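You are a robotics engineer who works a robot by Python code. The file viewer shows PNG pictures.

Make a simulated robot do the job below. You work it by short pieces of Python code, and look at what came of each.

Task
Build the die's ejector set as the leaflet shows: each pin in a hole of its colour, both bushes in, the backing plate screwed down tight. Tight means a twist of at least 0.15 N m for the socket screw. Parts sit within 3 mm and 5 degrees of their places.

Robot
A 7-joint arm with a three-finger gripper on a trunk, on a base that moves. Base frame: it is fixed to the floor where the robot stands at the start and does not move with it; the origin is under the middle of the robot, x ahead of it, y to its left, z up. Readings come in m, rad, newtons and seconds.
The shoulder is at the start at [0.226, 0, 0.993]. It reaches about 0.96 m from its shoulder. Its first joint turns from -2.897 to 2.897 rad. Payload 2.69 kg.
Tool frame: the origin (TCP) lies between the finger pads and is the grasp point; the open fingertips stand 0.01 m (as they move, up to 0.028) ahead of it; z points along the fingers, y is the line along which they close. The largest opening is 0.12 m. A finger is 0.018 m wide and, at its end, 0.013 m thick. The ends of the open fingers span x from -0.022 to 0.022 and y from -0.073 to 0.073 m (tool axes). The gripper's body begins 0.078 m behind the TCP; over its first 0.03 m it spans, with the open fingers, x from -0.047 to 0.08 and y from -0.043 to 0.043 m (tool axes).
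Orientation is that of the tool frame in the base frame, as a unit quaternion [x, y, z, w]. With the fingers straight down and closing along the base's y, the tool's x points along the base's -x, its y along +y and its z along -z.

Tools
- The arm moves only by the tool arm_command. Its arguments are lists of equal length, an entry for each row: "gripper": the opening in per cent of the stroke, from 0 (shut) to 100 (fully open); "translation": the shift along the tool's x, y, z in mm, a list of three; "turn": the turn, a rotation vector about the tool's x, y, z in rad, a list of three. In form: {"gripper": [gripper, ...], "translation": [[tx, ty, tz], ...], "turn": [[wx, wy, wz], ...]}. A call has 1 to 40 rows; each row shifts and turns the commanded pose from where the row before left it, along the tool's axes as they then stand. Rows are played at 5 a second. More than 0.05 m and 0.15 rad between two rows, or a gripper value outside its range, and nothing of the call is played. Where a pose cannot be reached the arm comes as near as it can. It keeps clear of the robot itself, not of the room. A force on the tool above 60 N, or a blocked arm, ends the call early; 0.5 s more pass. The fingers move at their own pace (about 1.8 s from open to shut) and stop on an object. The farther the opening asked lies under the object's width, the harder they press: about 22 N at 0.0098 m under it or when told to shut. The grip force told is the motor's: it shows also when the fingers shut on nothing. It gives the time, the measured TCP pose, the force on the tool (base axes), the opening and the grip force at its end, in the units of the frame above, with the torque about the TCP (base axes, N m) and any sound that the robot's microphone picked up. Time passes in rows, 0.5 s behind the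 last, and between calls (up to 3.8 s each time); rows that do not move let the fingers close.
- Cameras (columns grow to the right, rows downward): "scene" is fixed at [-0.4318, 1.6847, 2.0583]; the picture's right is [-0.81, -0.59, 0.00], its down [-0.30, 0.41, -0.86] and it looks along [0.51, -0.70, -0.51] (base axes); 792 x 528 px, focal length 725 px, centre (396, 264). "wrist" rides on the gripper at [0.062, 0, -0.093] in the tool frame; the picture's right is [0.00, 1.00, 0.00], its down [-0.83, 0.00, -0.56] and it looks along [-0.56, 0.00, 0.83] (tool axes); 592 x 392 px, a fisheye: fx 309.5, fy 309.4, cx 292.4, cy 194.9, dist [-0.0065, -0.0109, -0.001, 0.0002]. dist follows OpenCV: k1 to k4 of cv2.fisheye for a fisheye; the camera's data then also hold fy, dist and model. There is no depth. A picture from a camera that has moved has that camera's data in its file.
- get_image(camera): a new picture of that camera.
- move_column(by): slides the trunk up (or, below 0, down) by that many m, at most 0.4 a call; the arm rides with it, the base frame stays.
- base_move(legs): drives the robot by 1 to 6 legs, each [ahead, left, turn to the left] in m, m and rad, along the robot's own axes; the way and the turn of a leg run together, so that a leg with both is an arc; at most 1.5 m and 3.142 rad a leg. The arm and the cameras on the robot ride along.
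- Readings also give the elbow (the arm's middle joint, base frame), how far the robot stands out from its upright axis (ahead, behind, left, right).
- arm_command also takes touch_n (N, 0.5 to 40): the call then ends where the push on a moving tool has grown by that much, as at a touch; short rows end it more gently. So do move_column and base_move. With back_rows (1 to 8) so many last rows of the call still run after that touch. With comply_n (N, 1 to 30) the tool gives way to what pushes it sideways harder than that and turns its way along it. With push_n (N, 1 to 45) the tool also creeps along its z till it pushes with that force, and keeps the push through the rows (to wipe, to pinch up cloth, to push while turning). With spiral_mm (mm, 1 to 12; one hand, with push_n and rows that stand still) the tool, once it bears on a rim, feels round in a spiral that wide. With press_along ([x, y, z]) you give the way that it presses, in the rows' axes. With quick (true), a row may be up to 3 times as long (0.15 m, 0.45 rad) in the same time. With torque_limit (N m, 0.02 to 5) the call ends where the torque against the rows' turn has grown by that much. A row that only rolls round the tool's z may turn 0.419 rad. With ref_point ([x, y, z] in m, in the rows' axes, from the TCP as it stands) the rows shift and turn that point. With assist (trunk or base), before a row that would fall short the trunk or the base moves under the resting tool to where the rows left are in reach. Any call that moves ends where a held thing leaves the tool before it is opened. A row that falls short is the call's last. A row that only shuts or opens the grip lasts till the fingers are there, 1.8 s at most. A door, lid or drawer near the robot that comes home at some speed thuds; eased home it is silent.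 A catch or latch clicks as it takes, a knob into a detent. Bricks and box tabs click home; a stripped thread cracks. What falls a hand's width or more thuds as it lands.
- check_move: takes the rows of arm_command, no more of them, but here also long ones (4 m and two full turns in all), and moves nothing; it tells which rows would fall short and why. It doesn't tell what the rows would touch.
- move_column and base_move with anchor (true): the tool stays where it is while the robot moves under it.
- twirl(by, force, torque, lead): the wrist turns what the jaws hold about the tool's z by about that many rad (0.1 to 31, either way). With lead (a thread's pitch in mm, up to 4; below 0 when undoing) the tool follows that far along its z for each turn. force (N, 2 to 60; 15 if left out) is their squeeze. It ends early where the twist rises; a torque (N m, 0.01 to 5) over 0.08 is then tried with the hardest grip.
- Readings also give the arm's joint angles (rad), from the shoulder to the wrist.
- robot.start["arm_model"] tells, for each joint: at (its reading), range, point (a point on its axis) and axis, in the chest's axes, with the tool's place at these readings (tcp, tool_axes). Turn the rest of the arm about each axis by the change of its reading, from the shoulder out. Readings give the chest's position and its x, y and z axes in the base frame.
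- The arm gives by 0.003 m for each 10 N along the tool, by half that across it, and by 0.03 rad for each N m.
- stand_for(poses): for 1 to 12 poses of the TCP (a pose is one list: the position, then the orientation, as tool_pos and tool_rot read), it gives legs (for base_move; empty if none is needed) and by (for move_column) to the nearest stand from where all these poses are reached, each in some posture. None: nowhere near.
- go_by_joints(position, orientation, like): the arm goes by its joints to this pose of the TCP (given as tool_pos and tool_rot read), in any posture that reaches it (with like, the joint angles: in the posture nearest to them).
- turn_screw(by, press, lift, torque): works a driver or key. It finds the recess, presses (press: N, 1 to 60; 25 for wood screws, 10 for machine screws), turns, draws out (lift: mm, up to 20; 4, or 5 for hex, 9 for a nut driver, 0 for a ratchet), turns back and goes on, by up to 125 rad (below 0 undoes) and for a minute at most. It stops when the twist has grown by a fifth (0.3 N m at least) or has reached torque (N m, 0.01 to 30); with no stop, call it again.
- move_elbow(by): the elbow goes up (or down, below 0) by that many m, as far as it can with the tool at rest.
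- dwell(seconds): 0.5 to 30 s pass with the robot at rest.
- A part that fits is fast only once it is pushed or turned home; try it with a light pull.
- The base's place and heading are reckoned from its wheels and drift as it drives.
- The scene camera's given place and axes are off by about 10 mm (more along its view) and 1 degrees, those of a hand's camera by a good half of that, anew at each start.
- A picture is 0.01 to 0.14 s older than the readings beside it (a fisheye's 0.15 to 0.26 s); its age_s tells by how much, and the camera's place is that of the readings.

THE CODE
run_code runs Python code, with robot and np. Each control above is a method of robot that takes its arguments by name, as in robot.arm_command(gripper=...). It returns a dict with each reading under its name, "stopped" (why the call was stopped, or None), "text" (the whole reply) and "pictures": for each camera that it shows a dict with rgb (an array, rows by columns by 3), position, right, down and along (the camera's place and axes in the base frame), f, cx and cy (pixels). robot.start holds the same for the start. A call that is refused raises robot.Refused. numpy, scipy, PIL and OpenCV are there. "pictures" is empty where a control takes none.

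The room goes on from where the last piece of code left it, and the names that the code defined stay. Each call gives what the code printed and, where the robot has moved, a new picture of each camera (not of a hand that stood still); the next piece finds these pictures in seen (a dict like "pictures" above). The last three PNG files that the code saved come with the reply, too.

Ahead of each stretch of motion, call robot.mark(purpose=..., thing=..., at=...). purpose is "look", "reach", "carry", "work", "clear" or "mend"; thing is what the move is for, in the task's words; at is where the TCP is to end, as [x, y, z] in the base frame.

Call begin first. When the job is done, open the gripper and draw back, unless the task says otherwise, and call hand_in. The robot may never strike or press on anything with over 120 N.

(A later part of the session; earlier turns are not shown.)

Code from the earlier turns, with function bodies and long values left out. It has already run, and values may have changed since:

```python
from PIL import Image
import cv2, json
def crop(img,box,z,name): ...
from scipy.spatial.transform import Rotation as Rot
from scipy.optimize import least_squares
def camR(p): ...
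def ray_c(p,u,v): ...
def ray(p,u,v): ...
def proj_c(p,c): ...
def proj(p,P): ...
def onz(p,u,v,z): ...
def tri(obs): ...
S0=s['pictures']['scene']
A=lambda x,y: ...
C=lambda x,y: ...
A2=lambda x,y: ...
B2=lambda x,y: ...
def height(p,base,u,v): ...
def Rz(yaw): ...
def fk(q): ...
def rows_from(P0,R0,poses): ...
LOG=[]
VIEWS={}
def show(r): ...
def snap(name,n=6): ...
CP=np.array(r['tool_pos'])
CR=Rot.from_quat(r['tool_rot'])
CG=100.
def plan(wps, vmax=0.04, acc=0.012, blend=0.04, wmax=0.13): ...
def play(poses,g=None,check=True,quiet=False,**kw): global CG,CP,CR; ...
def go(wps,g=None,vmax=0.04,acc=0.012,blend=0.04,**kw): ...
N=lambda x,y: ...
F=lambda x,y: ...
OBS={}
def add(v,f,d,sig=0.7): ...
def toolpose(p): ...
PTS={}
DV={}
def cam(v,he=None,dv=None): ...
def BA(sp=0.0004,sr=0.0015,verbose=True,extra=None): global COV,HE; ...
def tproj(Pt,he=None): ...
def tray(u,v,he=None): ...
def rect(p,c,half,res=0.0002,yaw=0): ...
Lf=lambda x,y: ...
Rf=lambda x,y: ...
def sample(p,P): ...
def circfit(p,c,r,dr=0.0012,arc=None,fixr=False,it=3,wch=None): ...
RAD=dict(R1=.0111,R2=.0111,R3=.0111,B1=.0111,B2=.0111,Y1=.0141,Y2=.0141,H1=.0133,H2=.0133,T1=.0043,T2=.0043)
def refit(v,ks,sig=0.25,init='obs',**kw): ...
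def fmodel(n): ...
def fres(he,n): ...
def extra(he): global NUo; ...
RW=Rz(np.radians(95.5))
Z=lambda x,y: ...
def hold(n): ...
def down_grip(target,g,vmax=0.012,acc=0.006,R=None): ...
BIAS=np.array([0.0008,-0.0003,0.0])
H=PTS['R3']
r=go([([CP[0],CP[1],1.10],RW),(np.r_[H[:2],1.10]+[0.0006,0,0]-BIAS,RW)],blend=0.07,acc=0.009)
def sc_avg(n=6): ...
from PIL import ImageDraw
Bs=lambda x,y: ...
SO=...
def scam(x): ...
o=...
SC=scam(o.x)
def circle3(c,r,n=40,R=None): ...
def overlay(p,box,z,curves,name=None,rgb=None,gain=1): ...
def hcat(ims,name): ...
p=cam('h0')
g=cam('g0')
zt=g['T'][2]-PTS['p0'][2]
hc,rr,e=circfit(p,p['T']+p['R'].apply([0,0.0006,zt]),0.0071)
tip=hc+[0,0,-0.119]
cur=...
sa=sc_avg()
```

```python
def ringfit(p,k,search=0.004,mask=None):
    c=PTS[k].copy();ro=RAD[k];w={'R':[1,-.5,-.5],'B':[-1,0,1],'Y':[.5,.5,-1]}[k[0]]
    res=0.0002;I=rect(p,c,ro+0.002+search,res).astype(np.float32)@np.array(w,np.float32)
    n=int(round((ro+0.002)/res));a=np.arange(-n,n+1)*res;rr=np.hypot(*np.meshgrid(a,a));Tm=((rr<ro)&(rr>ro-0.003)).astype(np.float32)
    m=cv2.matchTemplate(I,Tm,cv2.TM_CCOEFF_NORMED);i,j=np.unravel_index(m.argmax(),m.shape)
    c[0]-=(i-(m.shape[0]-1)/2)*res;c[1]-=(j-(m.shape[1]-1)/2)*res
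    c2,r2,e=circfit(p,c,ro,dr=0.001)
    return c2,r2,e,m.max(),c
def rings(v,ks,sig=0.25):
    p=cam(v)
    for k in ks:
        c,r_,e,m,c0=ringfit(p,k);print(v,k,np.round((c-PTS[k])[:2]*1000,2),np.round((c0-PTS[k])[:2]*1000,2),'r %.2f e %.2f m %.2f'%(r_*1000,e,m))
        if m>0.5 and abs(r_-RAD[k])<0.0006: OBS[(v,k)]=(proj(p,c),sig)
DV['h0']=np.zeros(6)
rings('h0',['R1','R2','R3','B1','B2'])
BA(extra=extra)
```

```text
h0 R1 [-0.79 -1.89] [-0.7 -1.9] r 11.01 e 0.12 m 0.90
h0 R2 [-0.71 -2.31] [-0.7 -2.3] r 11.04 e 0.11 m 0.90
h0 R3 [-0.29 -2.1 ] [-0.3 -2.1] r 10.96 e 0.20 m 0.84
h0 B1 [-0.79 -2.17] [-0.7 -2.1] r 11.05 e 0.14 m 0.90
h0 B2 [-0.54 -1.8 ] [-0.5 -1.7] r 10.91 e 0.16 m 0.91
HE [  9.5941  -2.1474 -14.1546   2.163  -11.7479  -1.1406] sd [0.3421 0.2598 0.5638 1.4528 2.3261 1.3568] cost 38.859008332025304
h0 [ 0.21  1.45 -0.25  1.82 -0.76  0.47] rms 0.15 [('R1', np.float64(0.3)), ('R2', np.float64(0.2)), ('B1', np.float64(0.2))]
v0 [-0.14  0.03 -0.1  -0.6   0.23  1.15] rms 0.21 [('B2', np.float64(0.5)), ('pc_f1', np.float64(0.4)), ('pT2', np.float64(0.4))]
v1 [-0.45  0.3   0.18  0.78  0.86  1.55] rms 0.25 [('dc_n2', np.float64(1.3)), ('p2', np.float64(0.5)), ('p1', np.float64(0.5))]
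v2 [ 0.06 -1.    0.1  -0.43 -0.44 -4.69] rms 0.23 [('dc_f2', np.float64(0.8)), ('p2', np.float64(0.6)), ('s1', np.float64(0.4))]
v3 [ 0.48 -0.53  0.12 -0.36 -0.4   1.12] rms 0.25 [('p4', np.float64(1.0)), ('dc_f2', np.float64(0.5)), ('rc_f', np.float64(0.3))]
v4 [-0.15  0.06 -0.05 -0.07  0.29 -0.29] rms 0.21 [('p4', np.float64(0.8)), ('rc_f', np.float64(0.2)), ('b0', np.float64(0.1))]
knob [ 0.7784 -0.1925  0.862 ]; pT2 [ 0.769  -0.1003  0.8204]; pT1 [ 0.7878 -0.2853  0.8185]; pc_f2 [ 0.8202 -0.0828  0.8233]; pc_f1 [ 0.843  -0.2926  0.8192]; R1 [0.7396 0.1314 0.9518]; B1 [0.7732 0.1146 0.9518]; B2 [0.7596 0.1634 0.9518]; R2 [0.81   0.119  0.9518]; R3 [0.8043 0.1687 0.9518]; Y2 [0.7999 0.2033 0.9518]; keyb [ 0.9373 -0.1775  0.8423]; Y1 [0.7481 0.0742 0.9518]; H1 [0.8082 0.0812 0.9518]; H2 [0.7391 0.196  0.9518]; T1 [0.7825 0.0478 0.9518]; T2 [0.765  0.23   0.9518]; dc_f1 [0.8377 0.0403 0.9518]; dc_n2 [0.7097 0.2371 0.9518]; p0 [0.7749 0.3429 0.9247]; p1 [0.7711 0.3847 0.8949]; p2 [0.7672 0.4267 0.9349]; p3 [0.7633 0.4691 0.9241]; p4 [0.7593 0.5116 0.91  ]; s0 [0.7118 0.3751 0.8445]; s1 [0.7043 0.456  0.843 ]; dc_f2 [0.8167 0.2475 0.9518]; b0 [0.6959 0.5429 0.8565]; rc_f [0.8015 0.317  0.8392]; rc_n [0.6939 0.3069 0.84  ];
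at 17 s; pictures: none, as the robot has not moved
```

```python
BA(sp=0.001,sr=0.003,extra=extra,verbose=False)
for v in DV: print(v,DV[v]*1000)
def fitscene():
    global SC
    ks=[k for k in SO if k[0] in 'RBYHT']
    sg=np.array([0.2 if k in ks else 0.7 for k in SO])[:,None]
    o=least_squares(lambda x:np.r_[((proj(scam(x),np.array([PTS[k] for k in SO]))-np.array(list(SO.values())))/sg).ravel(),x[:3]/0.02,x[3:]/0.02],np.zeros(6));SC=scam(o.x)
fitscene()
p=cam('h0');print(PTS['R3'],PTS['p0'],p['R'].apply([0,0,1]))
hc,rr,e=circfit(p,p['T']+p['R'].apply([0,0.0006,zt]),0.0071);print('head in tool',p['R'].inv().apply(hc-p['T']),rr,e,'head-hole',hc-PTS['R3'])
print('tip',tri([(p,280+235/14-.5,72+320/14-.5),(SC,356+(1200-1008)/14-.5,205+630/14-.5)]))
tip=hc+[0,0,-0.119]
cur=[(circle3(tip,.0035),'cyan'),(circle3(PTS['R3'],.011),'lime'),(circle3(PTS['R3']-[0,0,0.005],.004),'lime'),([hc+[.0035,0,0],tip+[.0035,0,0]],'cyan'),([hc-[.0035,0,0],tip-[.0035,0,0]],'cyan')]
hcat([overlay(p,(280,72,316,152),12,cur),overlay(SC,(356,205,386,265),14,cur,rgb=sa,gain=1.6),overlay(SC,(356,205,386,265),14,[],rgb=sa,gain=1.6)],'a.png')
```

```text
HE [  9.3765  -2.1107 -13.9637   1.9176 -11.0182  -0.752 ] sd [0.3905 0.3924 0.5932 2.1171 2.8414 1.9382] cost 24.492019729852807
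v0 [-0.2253  0.0656 -0.2087 -0.7321  0.0682  1.5786]
v1 [-0.7524  0.1814  0.4142  0.3187  1.2015  1.2749]
v2 [ 0.0359 -1.0912  0.271  -0.3835 -0.7148 -5.7722]
v3 [ 0.7081 -0.6547  0.3904 -0.4508 -0.3754  2.285 ]
v4 [-0.0035  0.0828 -0.0429 -0.1287  0.4549 -0.3371]
h0 [ 0.2297  1.6038 -0.8818  1.9782 -1.0204  1.1766]
[0.8044 0.1688 0.9514] [0.775  0.343  0.9245] [ 0.0017  0.0051 -1.    ]
head in tool [0.0007 0.0005 0.0184] 0.006972349553321598 0.12430424252403816 head-hole [0.0004 0.0017 0.1302]
tip (array([0.8051, 0.1701, 0.9606]), [array([-0.1142,  0.0655]), array([0.0201, 0.0073])])
at 17 s; pictures: a.png
```

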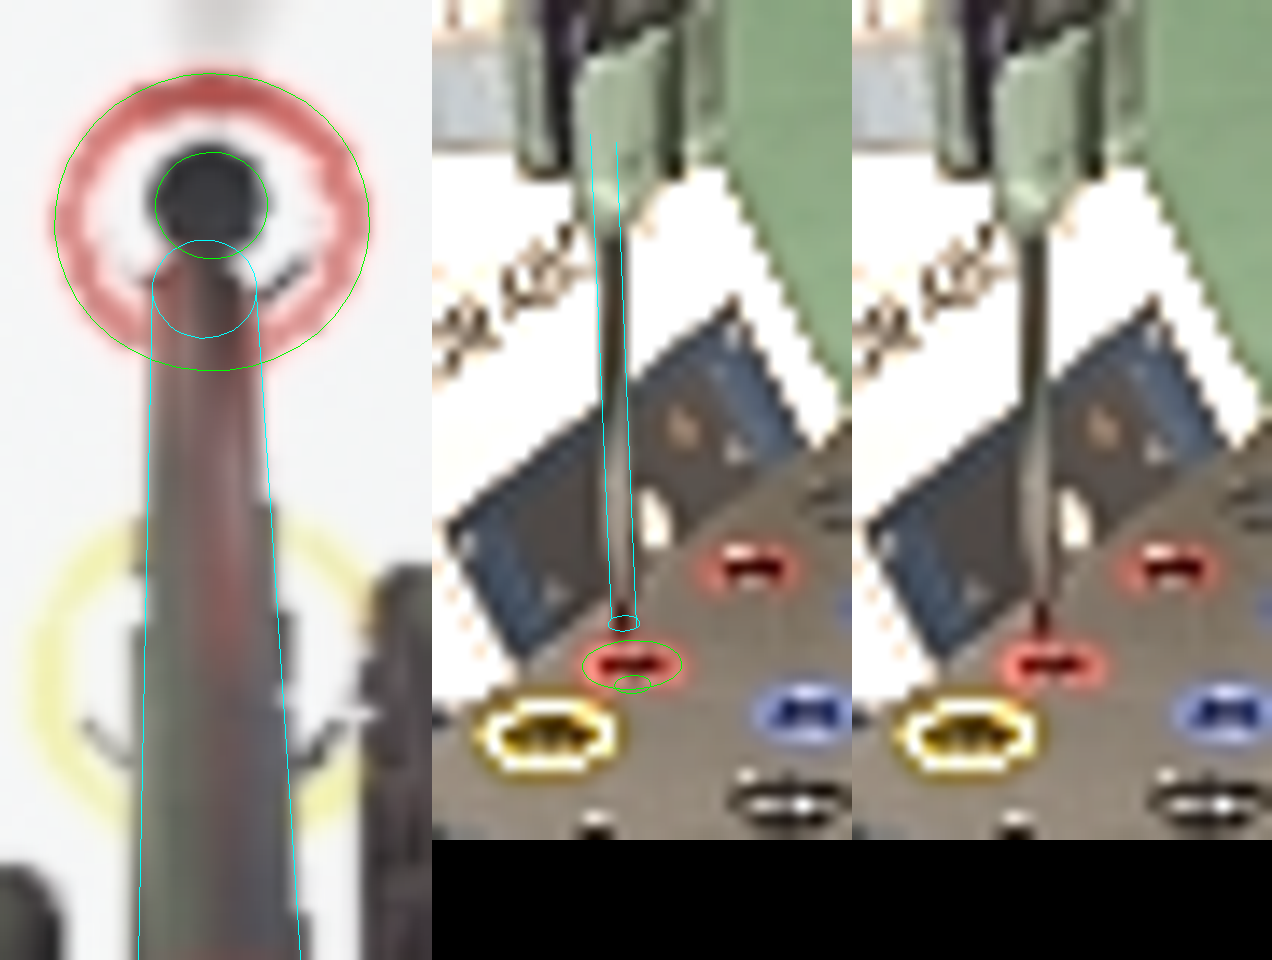

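```python
ZD=0.9514
def insert(dxy,gap,total,R=None,touch=4,slow=(0.002,0.011),fast=0.005):
    # gap: tip above the die now; total: whole way down
    z=0;ps=[];P0=CP.copy()
    while z<total-1e-6:
        d=z-gap;st=0.002 if slow[0]-0.003<d<slow[1] else fast
        z=min(total,z+st);f=min(1,z/max(0.003,gap*0.7))
        ps.append((P0+np.r_[np.array(dxy)*f,-z],CR if R is None else R))
    return play(ps,touch_n=touch)
r=insert([-0.0004,-0.0015],0.010,0.117)
p=snap('i0');crop(p['rgb'],(146,30,446,270),4,'a.png');crop(sc_avg(),(330,200,440,310),9,'b.png')
```

```text
t 22.5 pos [0.8051, 0.1671, 0.9827] yaw 95.35 lean [0.004  0.0044] F [1.3, 2.6, -0.2] M [0.01, -0.06, 0.01] w 0.0124 gf 12.9 stop None
    ["joints allow a turn about the tool's z of: [3.665, -2.443]"]
    meas-cmd mm [ 1.45 -0.92 -0.3 ] mrad [ 4.4 -4.  -2.6]
i0 cam in tool [ 0.0613  0.0002 -0.0935] [-0.4645 -0.4568  1.5155] spread [0. 0. 0.]
at 23 s; pictures: scene, wrist, a.png, b.png
```

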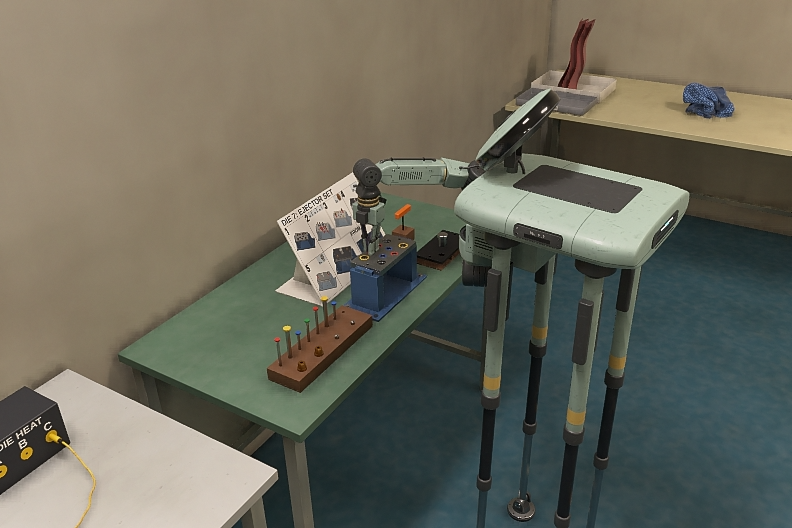

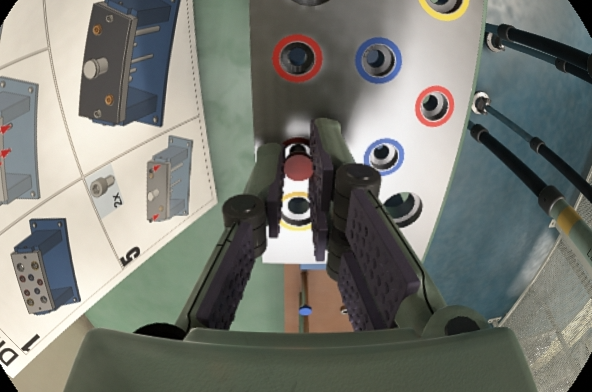

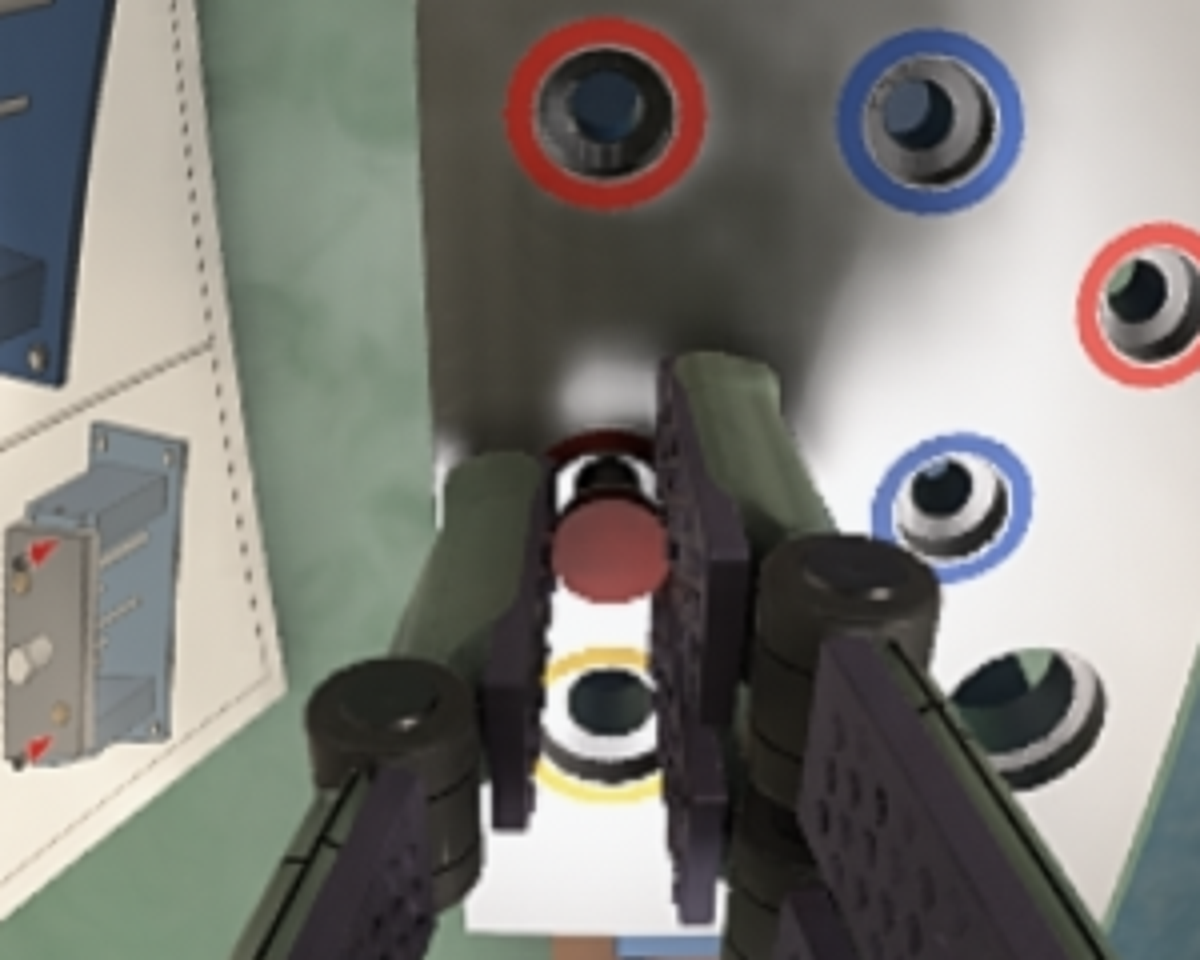

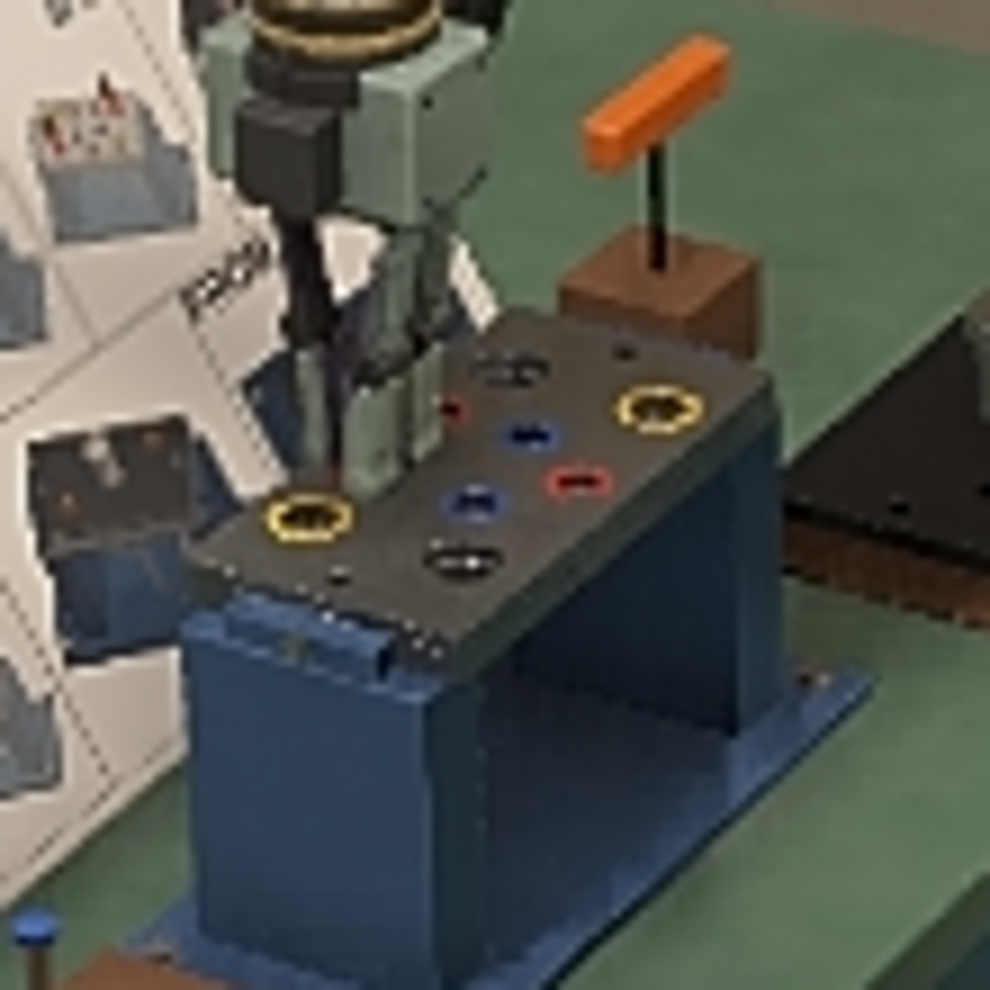

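```python
rings('i0',['R1','R2','B1','B2'])
BA(sp=0.001,sr=0.003,extra=extra,verbose=False);print(DV['i0']*1000,PTS['R3'],cam('i0')['T']-CP)
robot.mark(purpose='clear',thing='red pin',at=list(CP+[0,0,0.02]))
r=play(hold(1),27)
p=snap('o0');crop(p['rgb'],(196,60,396,240),5,'a.png')
```

```text
i0 R1 [ 0.46 -0.61] [ 0.5 -0.7] r 10.94 e 0.06 m 0.93
i0 R2 [-0.11 -0.66] [-0.1 -0.7] r 10.96 e 0.10 m 0.93
i0 B1 [ 0.23 -0.59] [ 0.3 -0.5] r 10.95 e 0.05 m 0.91
i0 B2 [ 0.4  -1.01] [ 0.5 -0.9] r 10.89 e 0.11 m 0.82
HE [  9.3228  -2.1131 -14.0047   1.9318 -10.5625  -0.769 ] sd [0.3767 0.3836 0.5903 2.0674 2.7175 1.9082] cost 25.25722415134305
[0.0628 0.3531 0.8331 0.1968 0.0984 0.7538] [0.8044 0.1687 0.9511] [ 0.0011 -0.0004  0.001 ]
t 23.3 pos [0.805, 0.1669, 0.9827] yaw 95.35 lean [0.004  0.0044] F [0.3, 0.4, 0.2] M [0.03, 0.01, 0.01] w 0.0324 gf 0.2 stop None
    ['mean force: [0.24, 0.8, -0.07]', "joints allow a turn about the tool's z of: [3.665, -2.443]"]
    meas-cmd mm [ 1.35 -1.12 -0.3 ] mrad [ 4.4 -4.  -2.6]
o0 cam in tool [ 0.0612  0.0001 -0.0933] [-0.4647 -0.4567  1.5157] spread [0. 0. 0.]
at 23 s; pictures: scene, wrist, a.png
```

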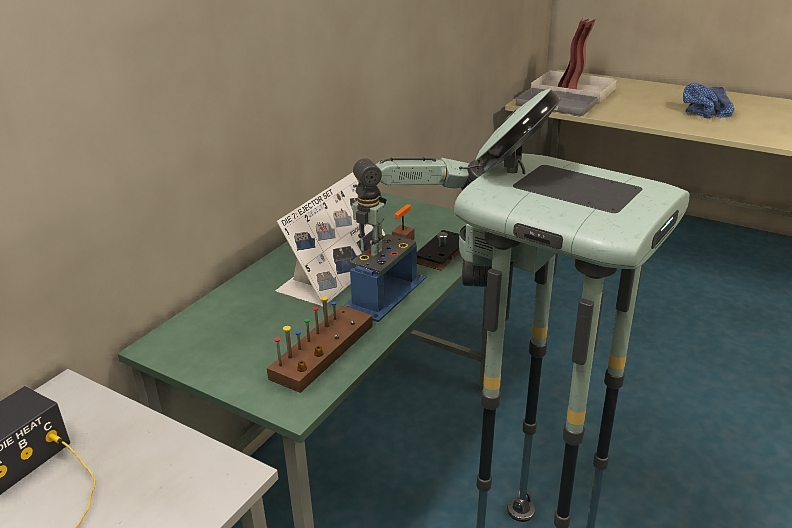

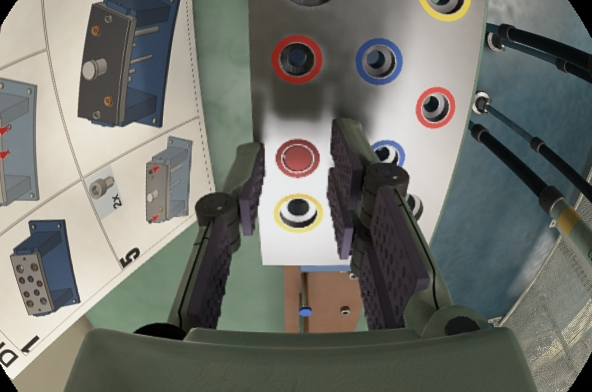

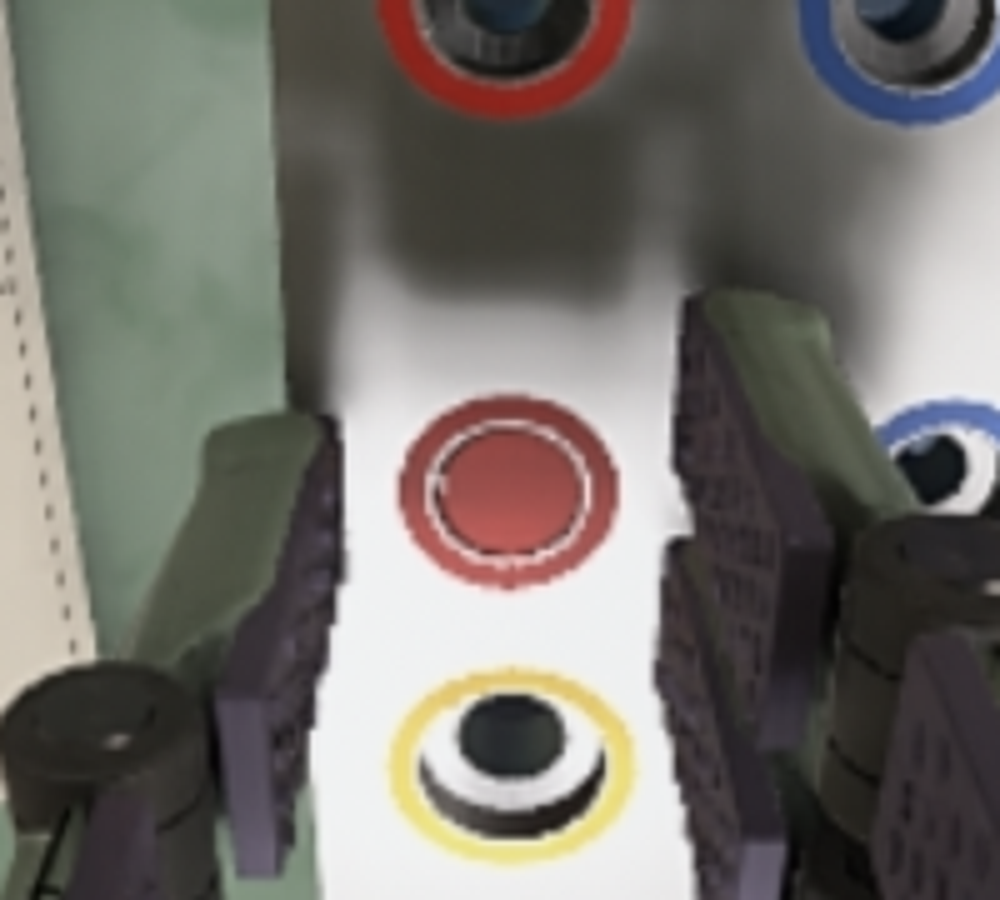

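```python
def approach(k,name,g,via_z=1.005,hover=0.042):
    P=PTS[k];robot.mark(purpose='reach',thing=name,at=list(P+[0,0,0.019]))
    E=P+[0.0006,0,hover]-BIAS
    d=E[:2]-CP[:2];d/=np.linalg.norm(d)
    r=go([(np.r_[CP[:2]+d*0.005,via_z],RW),(np.r_[E[:2]-d*0.005,max(via_z,E[2]+0.01)],RW),(E,RW)],g,blend=[0.03,0.05],acc=0.009)
    v='a'+k;snap(v);return v
def headfit(p,k,col,search=0.004):
    c=PTS[k].copy();ro=RAD[k];w={'R':[1,-.5,-.3],'B':[-.6,0,1],'Y':[.6,.6,-.8],'G':[-.6,1,-.3]}[col]
    res=0.0002;I=rect(p,c,ro+0.002+search,res).astype(np.float32)@np.array(w,np.float32)
    n=int(round((ro+0.002)/res));a=np.arange(-n,n+1)*res;rr=np.hypot(*np.meshgrid(a,a));Tm=(rr<ro).astype(np.float32)
    m=cv2.matchTemplate(I,Tm,cv2.TM_CCOEFF_NORMED);i,j=np.unravel_index(m.argmax(),m.shape)
    c[0]-=(i-(m.shape[0]-1)/2)*res;c[1]-=(j-(m.shape[1]-1)/2)*res
    c2,r2,e=circfit(p,c,ro,dr=0.001)
    return c2,r2,e,m.max()
COL=dict(p0='R',p1='B',p2='Y',p3='R',p4='G',p5='B',p6='Y',p7='R')
def heads(v,ks,sig=0.3):
    p=cam(v);cur=[]
    for k in ks:
        c,r_,e,m=headfit(p,k,COL[k]);print(v,k,np.round((c-PTS[k])[:2]*1000,2),'r %.2f e %.2f m %.2f'%(r_*1000,e,m));cur.append((circle3(c,r_),'cyan'))
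        if m>0.5 and abs(r_-RAD[k])<0.0006: OBS[(v,k)]=(proj(p,c),sig)
    return cur
v=approach('p2','yellow pin',30)
cur=heads(v,['p1','p2','p3','p4']);overlay(cam(v),(196,60,396,340),4,cur,'a.png')
p=cam(v);c=onz(p,*OBS[(v,'p2')][0],PTS['p2'][2]);print('head-TCP',c-p['T'])
```

```text
t 26.2 pos [0.7678, 0.4269, 0.977] yaw 95.43 lean [ 0.0015 -0.0013] F [0.6, 0.1, 0.9] M [0.02, -0.02, 0.02] w 0.0356 gf 0.0 stop None
    ["joints allow a turn about the tool's z of: [3.142, -2.967]"]
    meas-cmd mm [ 0.64 -0.55  0.84] mrad [-1.3 -1.5 -1.2]
ap2 cam in tool [ 0.0609  0.0002 -0.0914] [-0.463  -0.4601  1.5171] spread [0. 0. 0.]
ap2 p1 [-0.5  -0.09] r 7.07 e 0.10 m 0.95
ap2 p2 [-0.72 -0.32] r 10.26 e 0.21 m 0.91
ap2 p3 [-0.7   0.11] r 7.26 e 0.12 m 0.94
ap2 p4 [-0.51 -0.9 ] r 7.16 e 0.15 m 0.92
head-TCP [-0.0009 -0.0005 -0.0423]
at 26 s; pictures: scene, wrist, a.png
```

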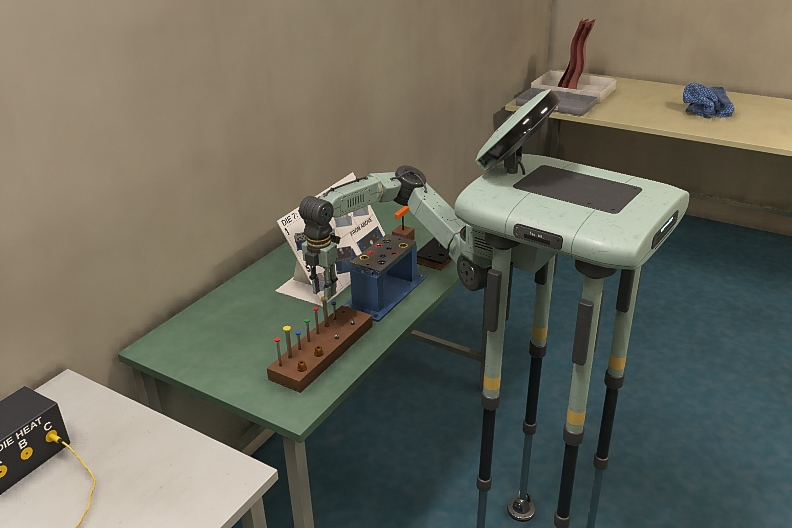

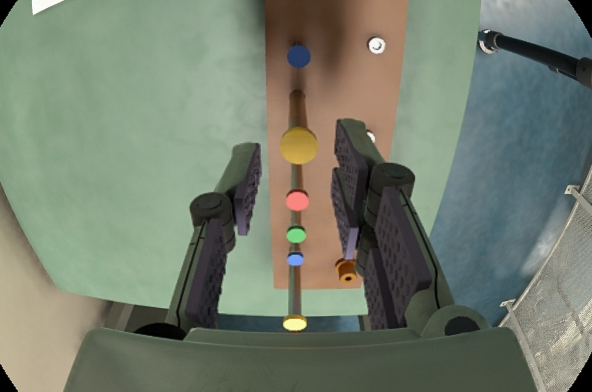

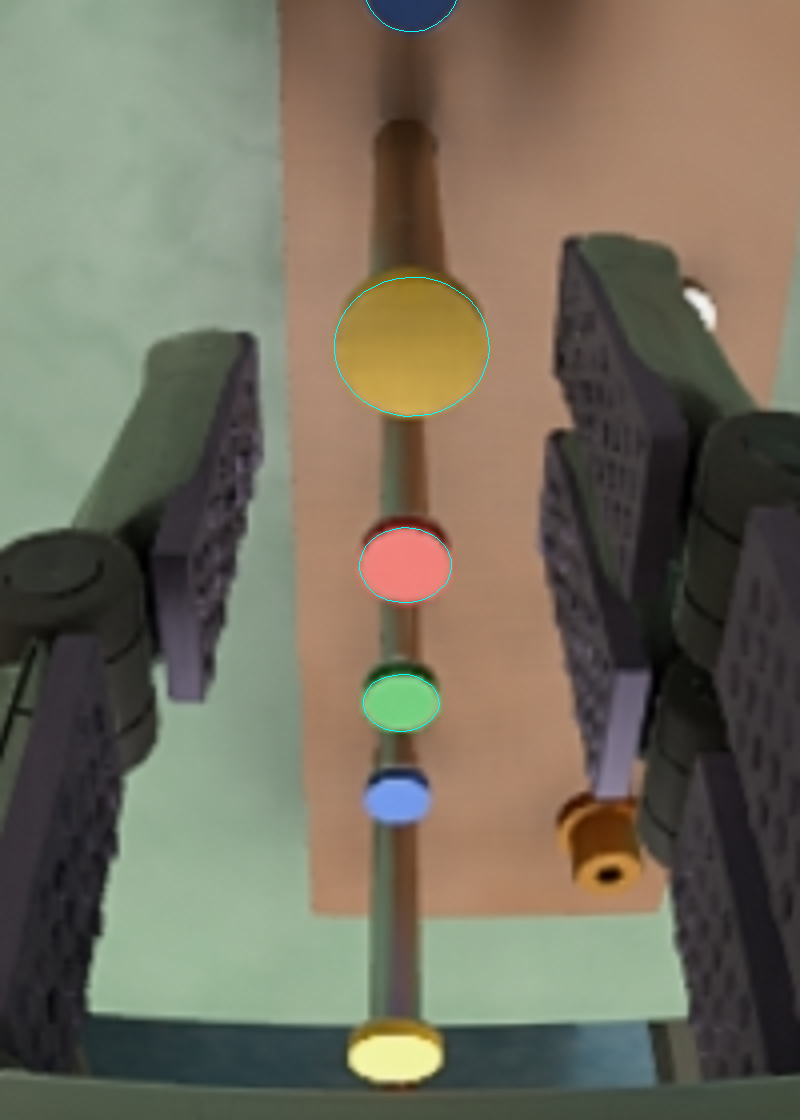

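```python
ZD=0.9512
LEN=dict(R=0.120,B=0.090,Y=0.130);SR=dict(R=.004,B=.004,Y=.006)
def grip_pin(v,k):
    p=cam(v);c=onz(p,*OBS[(v,k)][0],PTS[k][2]);d=c-p['T']-[-0.0005,-0.0005,-0.019];print('corr',d)
    assert np.abs(d[:2]).max()<0.004
    r=down_grip(CP+d,10 if COL[k]=='Y' else 5)
    assert r['grip_force']>5 and r['width']>(0.017 if COL[k]=='Y' else 0.011)
    snap('g'+k,3)
def carry_pin(k,h,name,off=(0.0006,-0.001)):
    H=PTS[h];robot.mark(purpose='carry',thing=name,at=list(H+[0,0,0.031]))
    z=ZD+0.019+LEN[COL[k]]+0.009
    r=go([([CP[0],CP[1],z],RW),(np.r_[H[:2]+off,z]-BIAS,RW)],blend=0.08,acc=0.009)
    print(r['joint angles']);v='h'+k;snap(v);return v
def locate(v,ks,hint=None):
    # pose of this view from the die's rings
    DV[v]=np.zeros(6) if hint is None else hint
    for it in range(2):
        p=cam(v);ob=[]
        for k in ks:
            uv=proj(p,circle3(PTS[k],RAD[k]))
            if uv.min()<2 or uv[:,0].max()>590: continue
            c,r_,e,m,c0=ringfit(p,k)
            if m>0.6 and abs(r_-RAD[k])<0.0004 and e<0.25: ob.append((k,proj(p,c)))
        f=lambda d:np.r_[((proj(cam(v,None,d),np.array([PTS[k] for k,_ in ob]))-np.array([u for _,u in ob]))/0.2).ravel(),d[:3]/0.001,d[3:]/0.003]
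        o=least_squares(f,DV[v],x_scale=0.001,loss='soft_l1',f_scale=2);DV[v]=o.x
    print(v,[k for k,_ in ob],'dv',np.round(o.x*1000,2),'res',np.round(o.fun[:-6]*0.2,2))
    return cam(v)
ALLR=['R1','R2','R3','B1','B2','Y1','Y2']
def look_pin(v,k,h):
    p=locate(v,ALLR);L=LEN[COL[k]];sr=SR[COL[k]]
    hc,rr,e=circfit(p,p['T']+p['R'].apply([0.0005,0.0005,0.019]),RAD[k]-0.0002);print('head in tool',p['R'].inv().apply(hc-p['T']),'r',rr,'head-hole',hc-PTS[h],'axis',p['R'].apply([0,0,1]))
    tip=hc+[0,0,-L];sa=sc_avg()
    cur=[(circle3(tip,sr-0.001),'cyan'),(circle3(PTS[h],RAD[h]),'lime'),([hc+[sr,0,0],tip+[sr,0,0.001]],'cyan'),([hc-[sr,0,0],tip-[sr,0,-.001]],'cyan'),(circle3(hc,rr),'cyan')]
    u,w=proj(p,tip).round().astype(int);b1=(u-20,w-24,u+20,w+46);u,w=proj(SC,tip).round().astype(int);b2=(u-12,w-55,u+12,w+15)
    hcat([overlay(p,b1,12,[]),overlay(p,b1,12,cur),overlay(SC,b2,12,cur,rgb=sa,gain=1.6),overlay(SC,b2,12,[],rgb=sa,gain=1.6)],'a.png')
    print('mm per shown px',np.linalg.norm(tip-p['position'])/309.5/12*1000)
    return hc-PTS[h]
add('ap2',lambda x,y:(196+x/4-.5,60+y/4-.5),dict(p5=(397,801),p6=(396,1057),b1=(609,874)),0.5)
grip_pin('ap2','p2');v=carry_pin('p2','Y2','yellow pin');d=look_pin(v,'p2','Y2')
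```

```text
corr [-0.0004 -0.     -0.0233]
t 28.0 pos [0.7676, 0.4283, 0.9514] yaw 95.43 lean [ 0.003  -0.0027] F [1.1, 0.4, -0.4] M [-0.02, -0.02, 0.0] w 0.0191 gf 15.4 stop None
    ['mean force: [-0.3, -0.04, -0.05]', "joints allow a turn about the tool's z of: [3.142, -2.967]"]
    meas-cmd mm [ 0.87  0.88 -1.46] mrad [-2.7 -3.  -1.2]
gp2 cam in tool [ 0.0638 -0.0013 -0.0929] [-0.4657 -0.4608  1.5176] spread [0. 0. 0.]
t 31.1 pos [0.7994, 0.2015, 1.1094] yaw 95.43 lean [0.0028 0.0001] F [0.3, -0.1, -1.9] M [0.04, 0.01, -0.01] w 0.0191 gf 13.1 stop None
    ["joints allow a turn about the tool's z of: [3.665, -2.443]"]
    meas-cmd mm [-0.42 -1.09  0.2 ] mrad [ 0.1 -2.8 -1.2]
[0.911, 1.943, -1.004, 1.799, 2.105, -1.988, -0.546]
hp2 cam in tool [ 0.0618 -0.0005 -0.0919] [-0.4629 -0.4588  1.5178] spread [0. 0. 0.]
hp2 ['R1', 'B2', 'Y2'] dv [ 0.69  1.83  0.38  2.05 -0.91  0.76] res [-0.04 -0.12  0.03  0.17 -0.02  0.01]
head in tool [0.     0.0002 0.019 ] r 0.010300163457364793 head-hole [0.     0.     0.1393] axis [ 0.0023  0.0016 -1.    ]
mm per shown px 0.07140079192379542
at 31 s; pictures: scene, wrist, a.png
```

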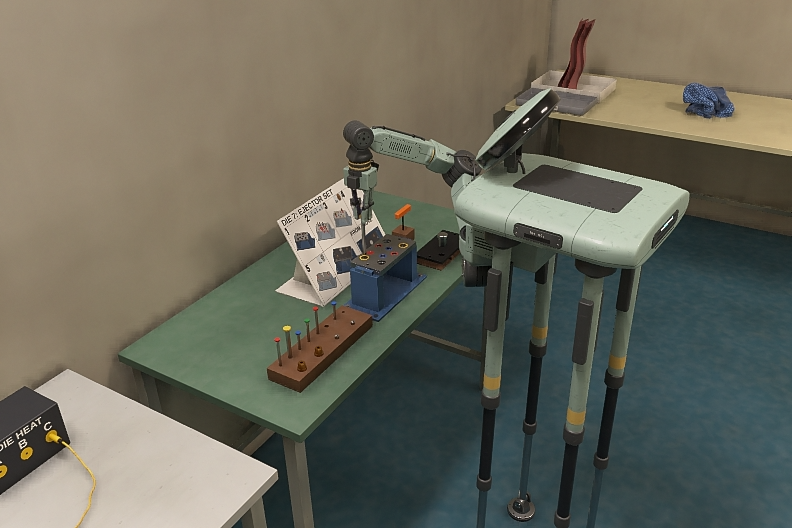

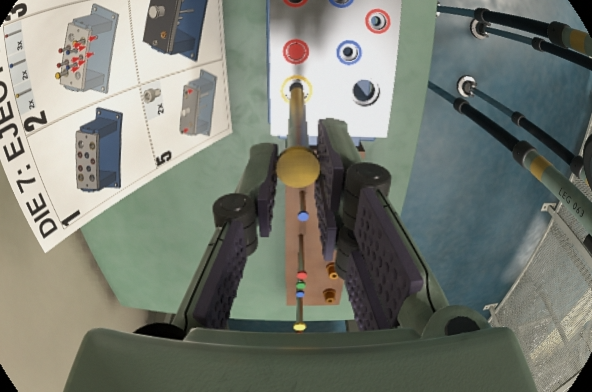

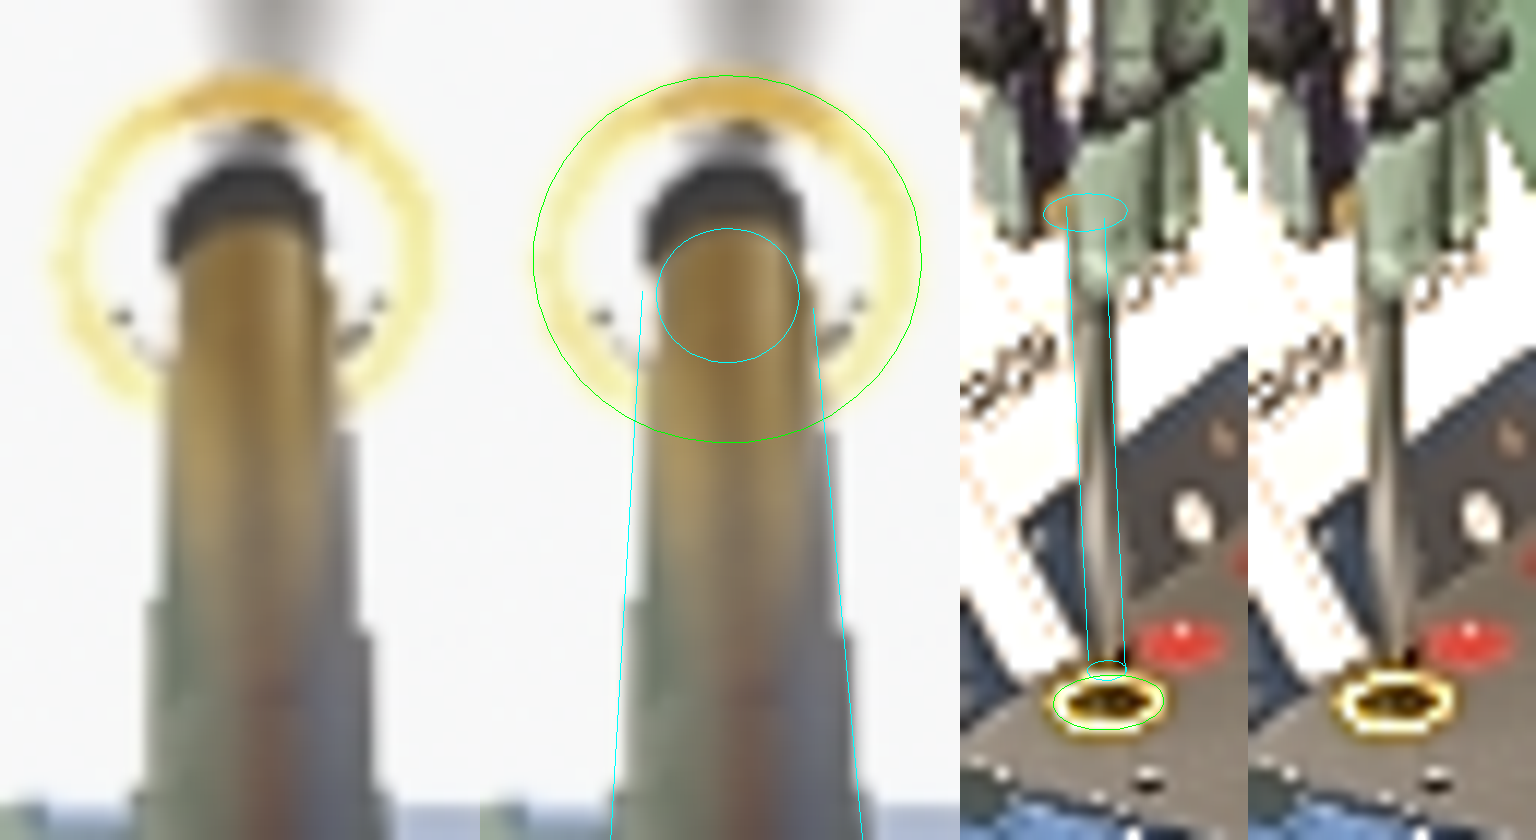

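```python
def insert(dxy,gap,total,end=(0,0),R=None,touch=4,slow=(0.002,0.010),fast=0.005):
    z=0;ps=[];P0=CP.copy()
    while z<total-1e-6:
        d=z-gap;st=0.0025 if slow[0]-0.003<d<slow[1] else fast
        z=min(total,z+st);f=min(1,z/max(0.003,gap*0.7));f2=np.clip((z-gap-0.01)/max(1e-3,total-gap-0.01),0,1)
        ps.append((P0+np.r_[np.array(dxy)*f+np.array(end)*f2,-z],CR if R is None else R))
    return play(ps,touch_n=touch)
def release(k,name,g):
    robot.mark(purpose='clear',thing=name,at=list(CP+[0,0,0.02]))
    play(hold(1),g);v='o'+k;snap(v,4);p=locate(v,ALLR);print('true-cmd',p['T']-CP);crop(p['rgb'],(196,60,396,240),3,'c.png')
def put_pin(k,h,name,dxy,d,end,g):
    L=LEN[COL[k]];gap=d[2]-L
    r=insert(dxy,gap,d[2]-0.0125,end)
    if r['stopped']: snap('stop');raise RuntimeError('stopped')
    release(k,name,g);print('TCP-hole',cam('o'+k)['T']-PTS[h])
put_pin('p2','Y2','yellow pin',[0.0005,0.0004],d,[-0.0003,0.0008],30)
```

```text
t 33.0 pos [0.8021, 0.2017, 1.0923] yaw 95.43 lean [ 0.003  -0.0027] F [-0.2, 0.5, 0.4] M [-0.02, -0.03, 0.01] w 0.0191 gf 12.5 stop stopped in row 7: the force on the tool changed by as much as was asked; the commanded pose now lies on the row's line, as far along as the tool got
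    ["joints allow a turn about the tool's z of: [3.665, -2.443]", "stopped in row 7: the force on the tool changed by as much as was asked; the commanded pose now lies on the row's line, as far along as the tool got"]
    meas-cmd mm [0. 0. 0.] mrad [0. 0. 0.]
stop cam in tool [ 0.0599  0.0015 -0.0924] [-0.4643 -0.4625  1.516 ] spread [0. 0. 0.]
Traceback (most recent call last):
  File "code24", line 17, in <module>
    put_pin('p2','Y2','yellow pin',[0.0005,0.0004],d,[-0.0003,0.0008],30)
    ~~~~~~~^^^^^^^^^^^^^^^^^^^^^^^^^^^^^^^^^^^^^^^^^^^^^^^^^^^^^^^^^^^^^^
  File "code24", line 15, in put_pin
    if r['stopped']: snap('stop');raise RuntimeError('stopped')
                                  ^^^^^^^^^^^^^^^^^^^^^^^^^^^^^
RuntimeError: stopped
at 33 s; pictures: scene, wrist
```

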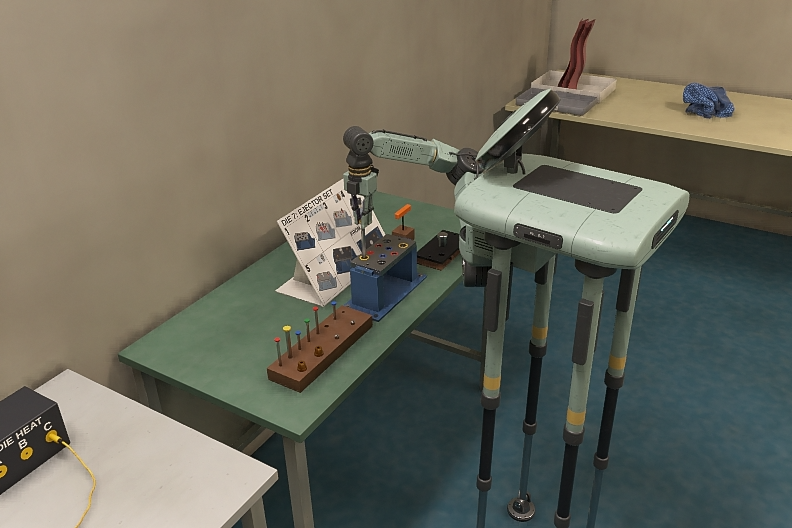

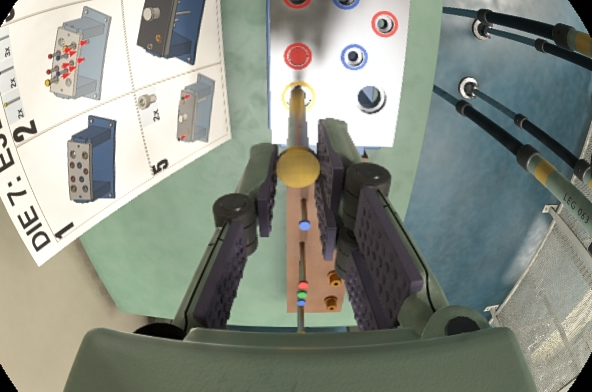

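```python
d=look_pin('stop','p2','Y2')
print(cam('hp2')['T'],cam('stop')['T'],VIEWS['hp2']['_t'],VIEWS['stop']['_t'])
```

```text
stop ['R1', 'B2'] dv [ 0.57 -0.13  0.1  -0.21 -0.65  0.55] res [ 0.01 -0.06 -0.03  0.05]
head in tool [0.     0.0002 0.019 ] r 0.010267836432447683 head-hole [ 0.0016 -0.0008  0.1223] axis [ 0.0028 -0.0017 -1.    ]
mm per shown px 0.07143247999232183
[0.8002 0.2033 1.1095] [0.8018 0.2026 1.0924] [0.7996 0.2015 1.1091] [0.8012 0.2027 1.0923]
at 33 s; pictures: a.png
```

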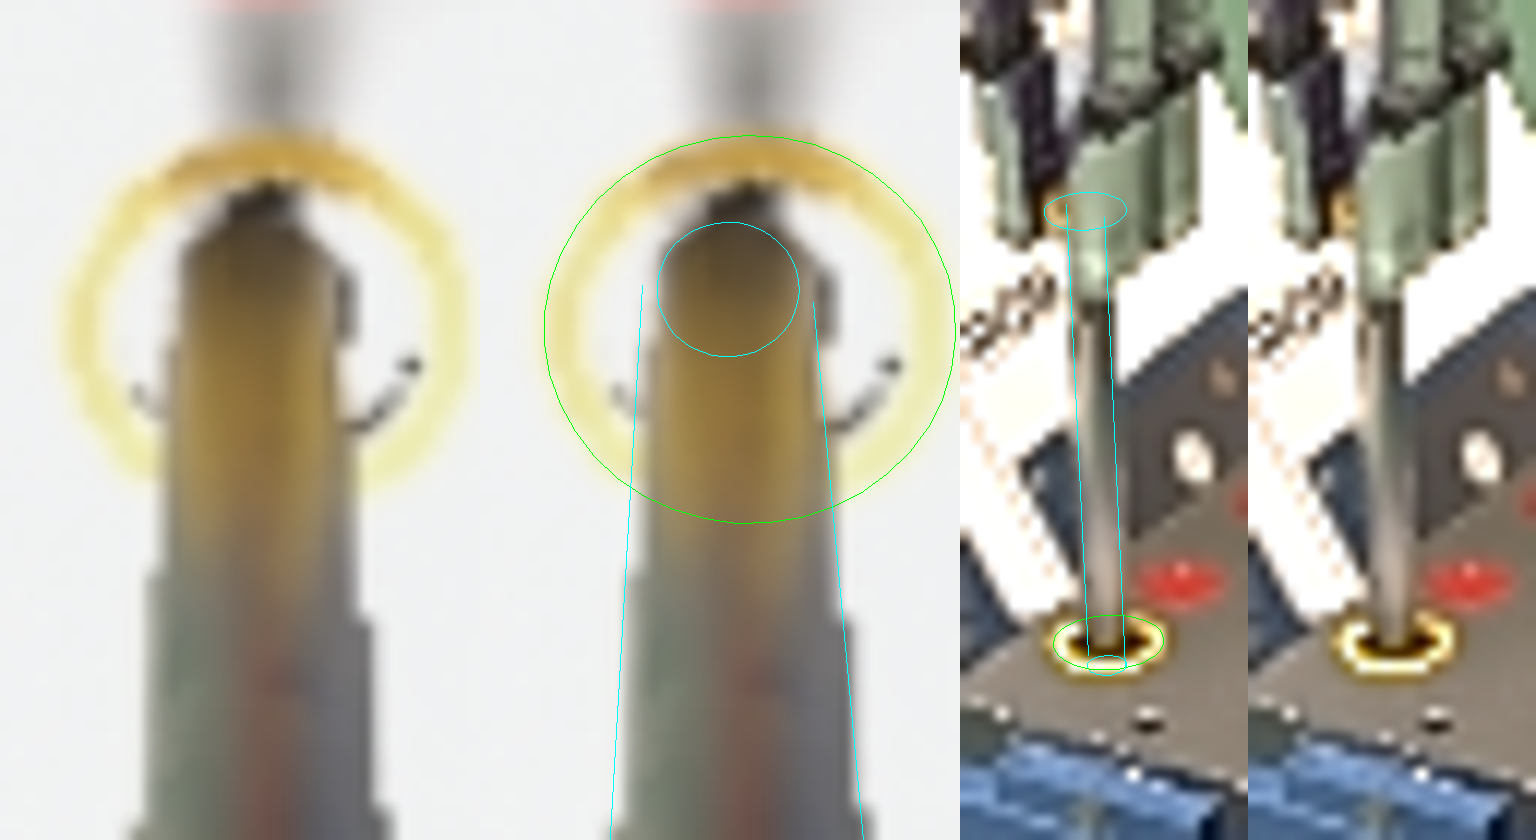

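```python
CP=np.r_[PTS['Y2'][:2]+[0.0006,-0.001]-BIAS[:2]+[0.0005,0.0004],1.0923];CR=RW
def play(poses,g=None,check=True,quiet=False,**kw):
    global CP,CR,CG
    T,W=rows_from(CP,CR,poses)
    G=[float(CG if g is None else g)]*len(T) if np.ndim(g)==0 else [float(x) for x in g]
    if check:
        c=robot.check_move(gripper=G,translation=T,turn=W)['text']
        if 'every row' not in c: raise RuntimeError(c)
    r=robot.arm_command(gripper=G,translation=T,turn=W,**kw);LOG.append(r)
    CG=G[-1];m=np.array(r['tool_pos'])
    if r['stopped']:
        allp=[(CP,CR)]+list(poses);i=int(np.argmin([np.linalg.norm(p[0]+BIAS-m) for p in allp]))
        CP=np.r_[allp[i][0][:2],m[2]];CR=allp[i][1]
    elif 'push_n' in kw and 'spiral_mm' not in kw and 'comply_n' not in kw: CP=np.r_[poses[-1][0][:2],m[2]];CR=poses[-1][1]
    elif 'push_n' in kw or 'comply_n' in kw: CP=m-BIAS;CR=poses[-1][1]
    else: CP,CR=np.array(poses[-1][0]),poses[-1][1]
    if not quiet: show(r);print('    meas-cmd mm',np.round((m-CP)*1000,2),'mrad',np.round((Rot.from_quat(r['tool_rot'])*CR.inv()).as_rotvec()*1000,1))
    return r
robot.mark(purpose='carry',thing='yellow pin',at=list(PTS['Y2']+[0,0,0.031]))
P0=CP+[-0.0012,0.0015,0];tot=d[2]-0.0125
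zs=[0,0.0005,0.002,0.004,0.007]+list(np.arange(0.012,tot,0.005))+[tot]
r=play([(P0+[-0.0002*z/tot,-0.0005*z/tot,-z],CR) for z in zs],touch_n=4)
if not r['stopped']: release('p2','yellow pin',30);print(cam('op2')['T']-PTS['Y2'])
```

```text
t 34.3 pos [0.799, 0.2039, 1.0935] yaw 95.43 lean [ 0.003  -0.0027] F [-0.2, 0.4, 1.3] M [-0.03, -0.02, 0.01] w 0.0191 gf 12.7 stop stopped in row 4: the force on the tool changed by as much as was asked; the commanded pose now lies on the row's line, as far along as the tool got
    ["joints allow a turn about the tool's z of: [3.665, -2.443]", "stopped in row 4: the force on the tool changed by as much as was asked; the commanded pose now lies on the row's line, as far along as the tool got"]
    meas-cmd mm [-0.12 -0.59  0.  ] mrad [-2.7 -3.  -1.2]
at 34 s; pictures: scene, wrist
```

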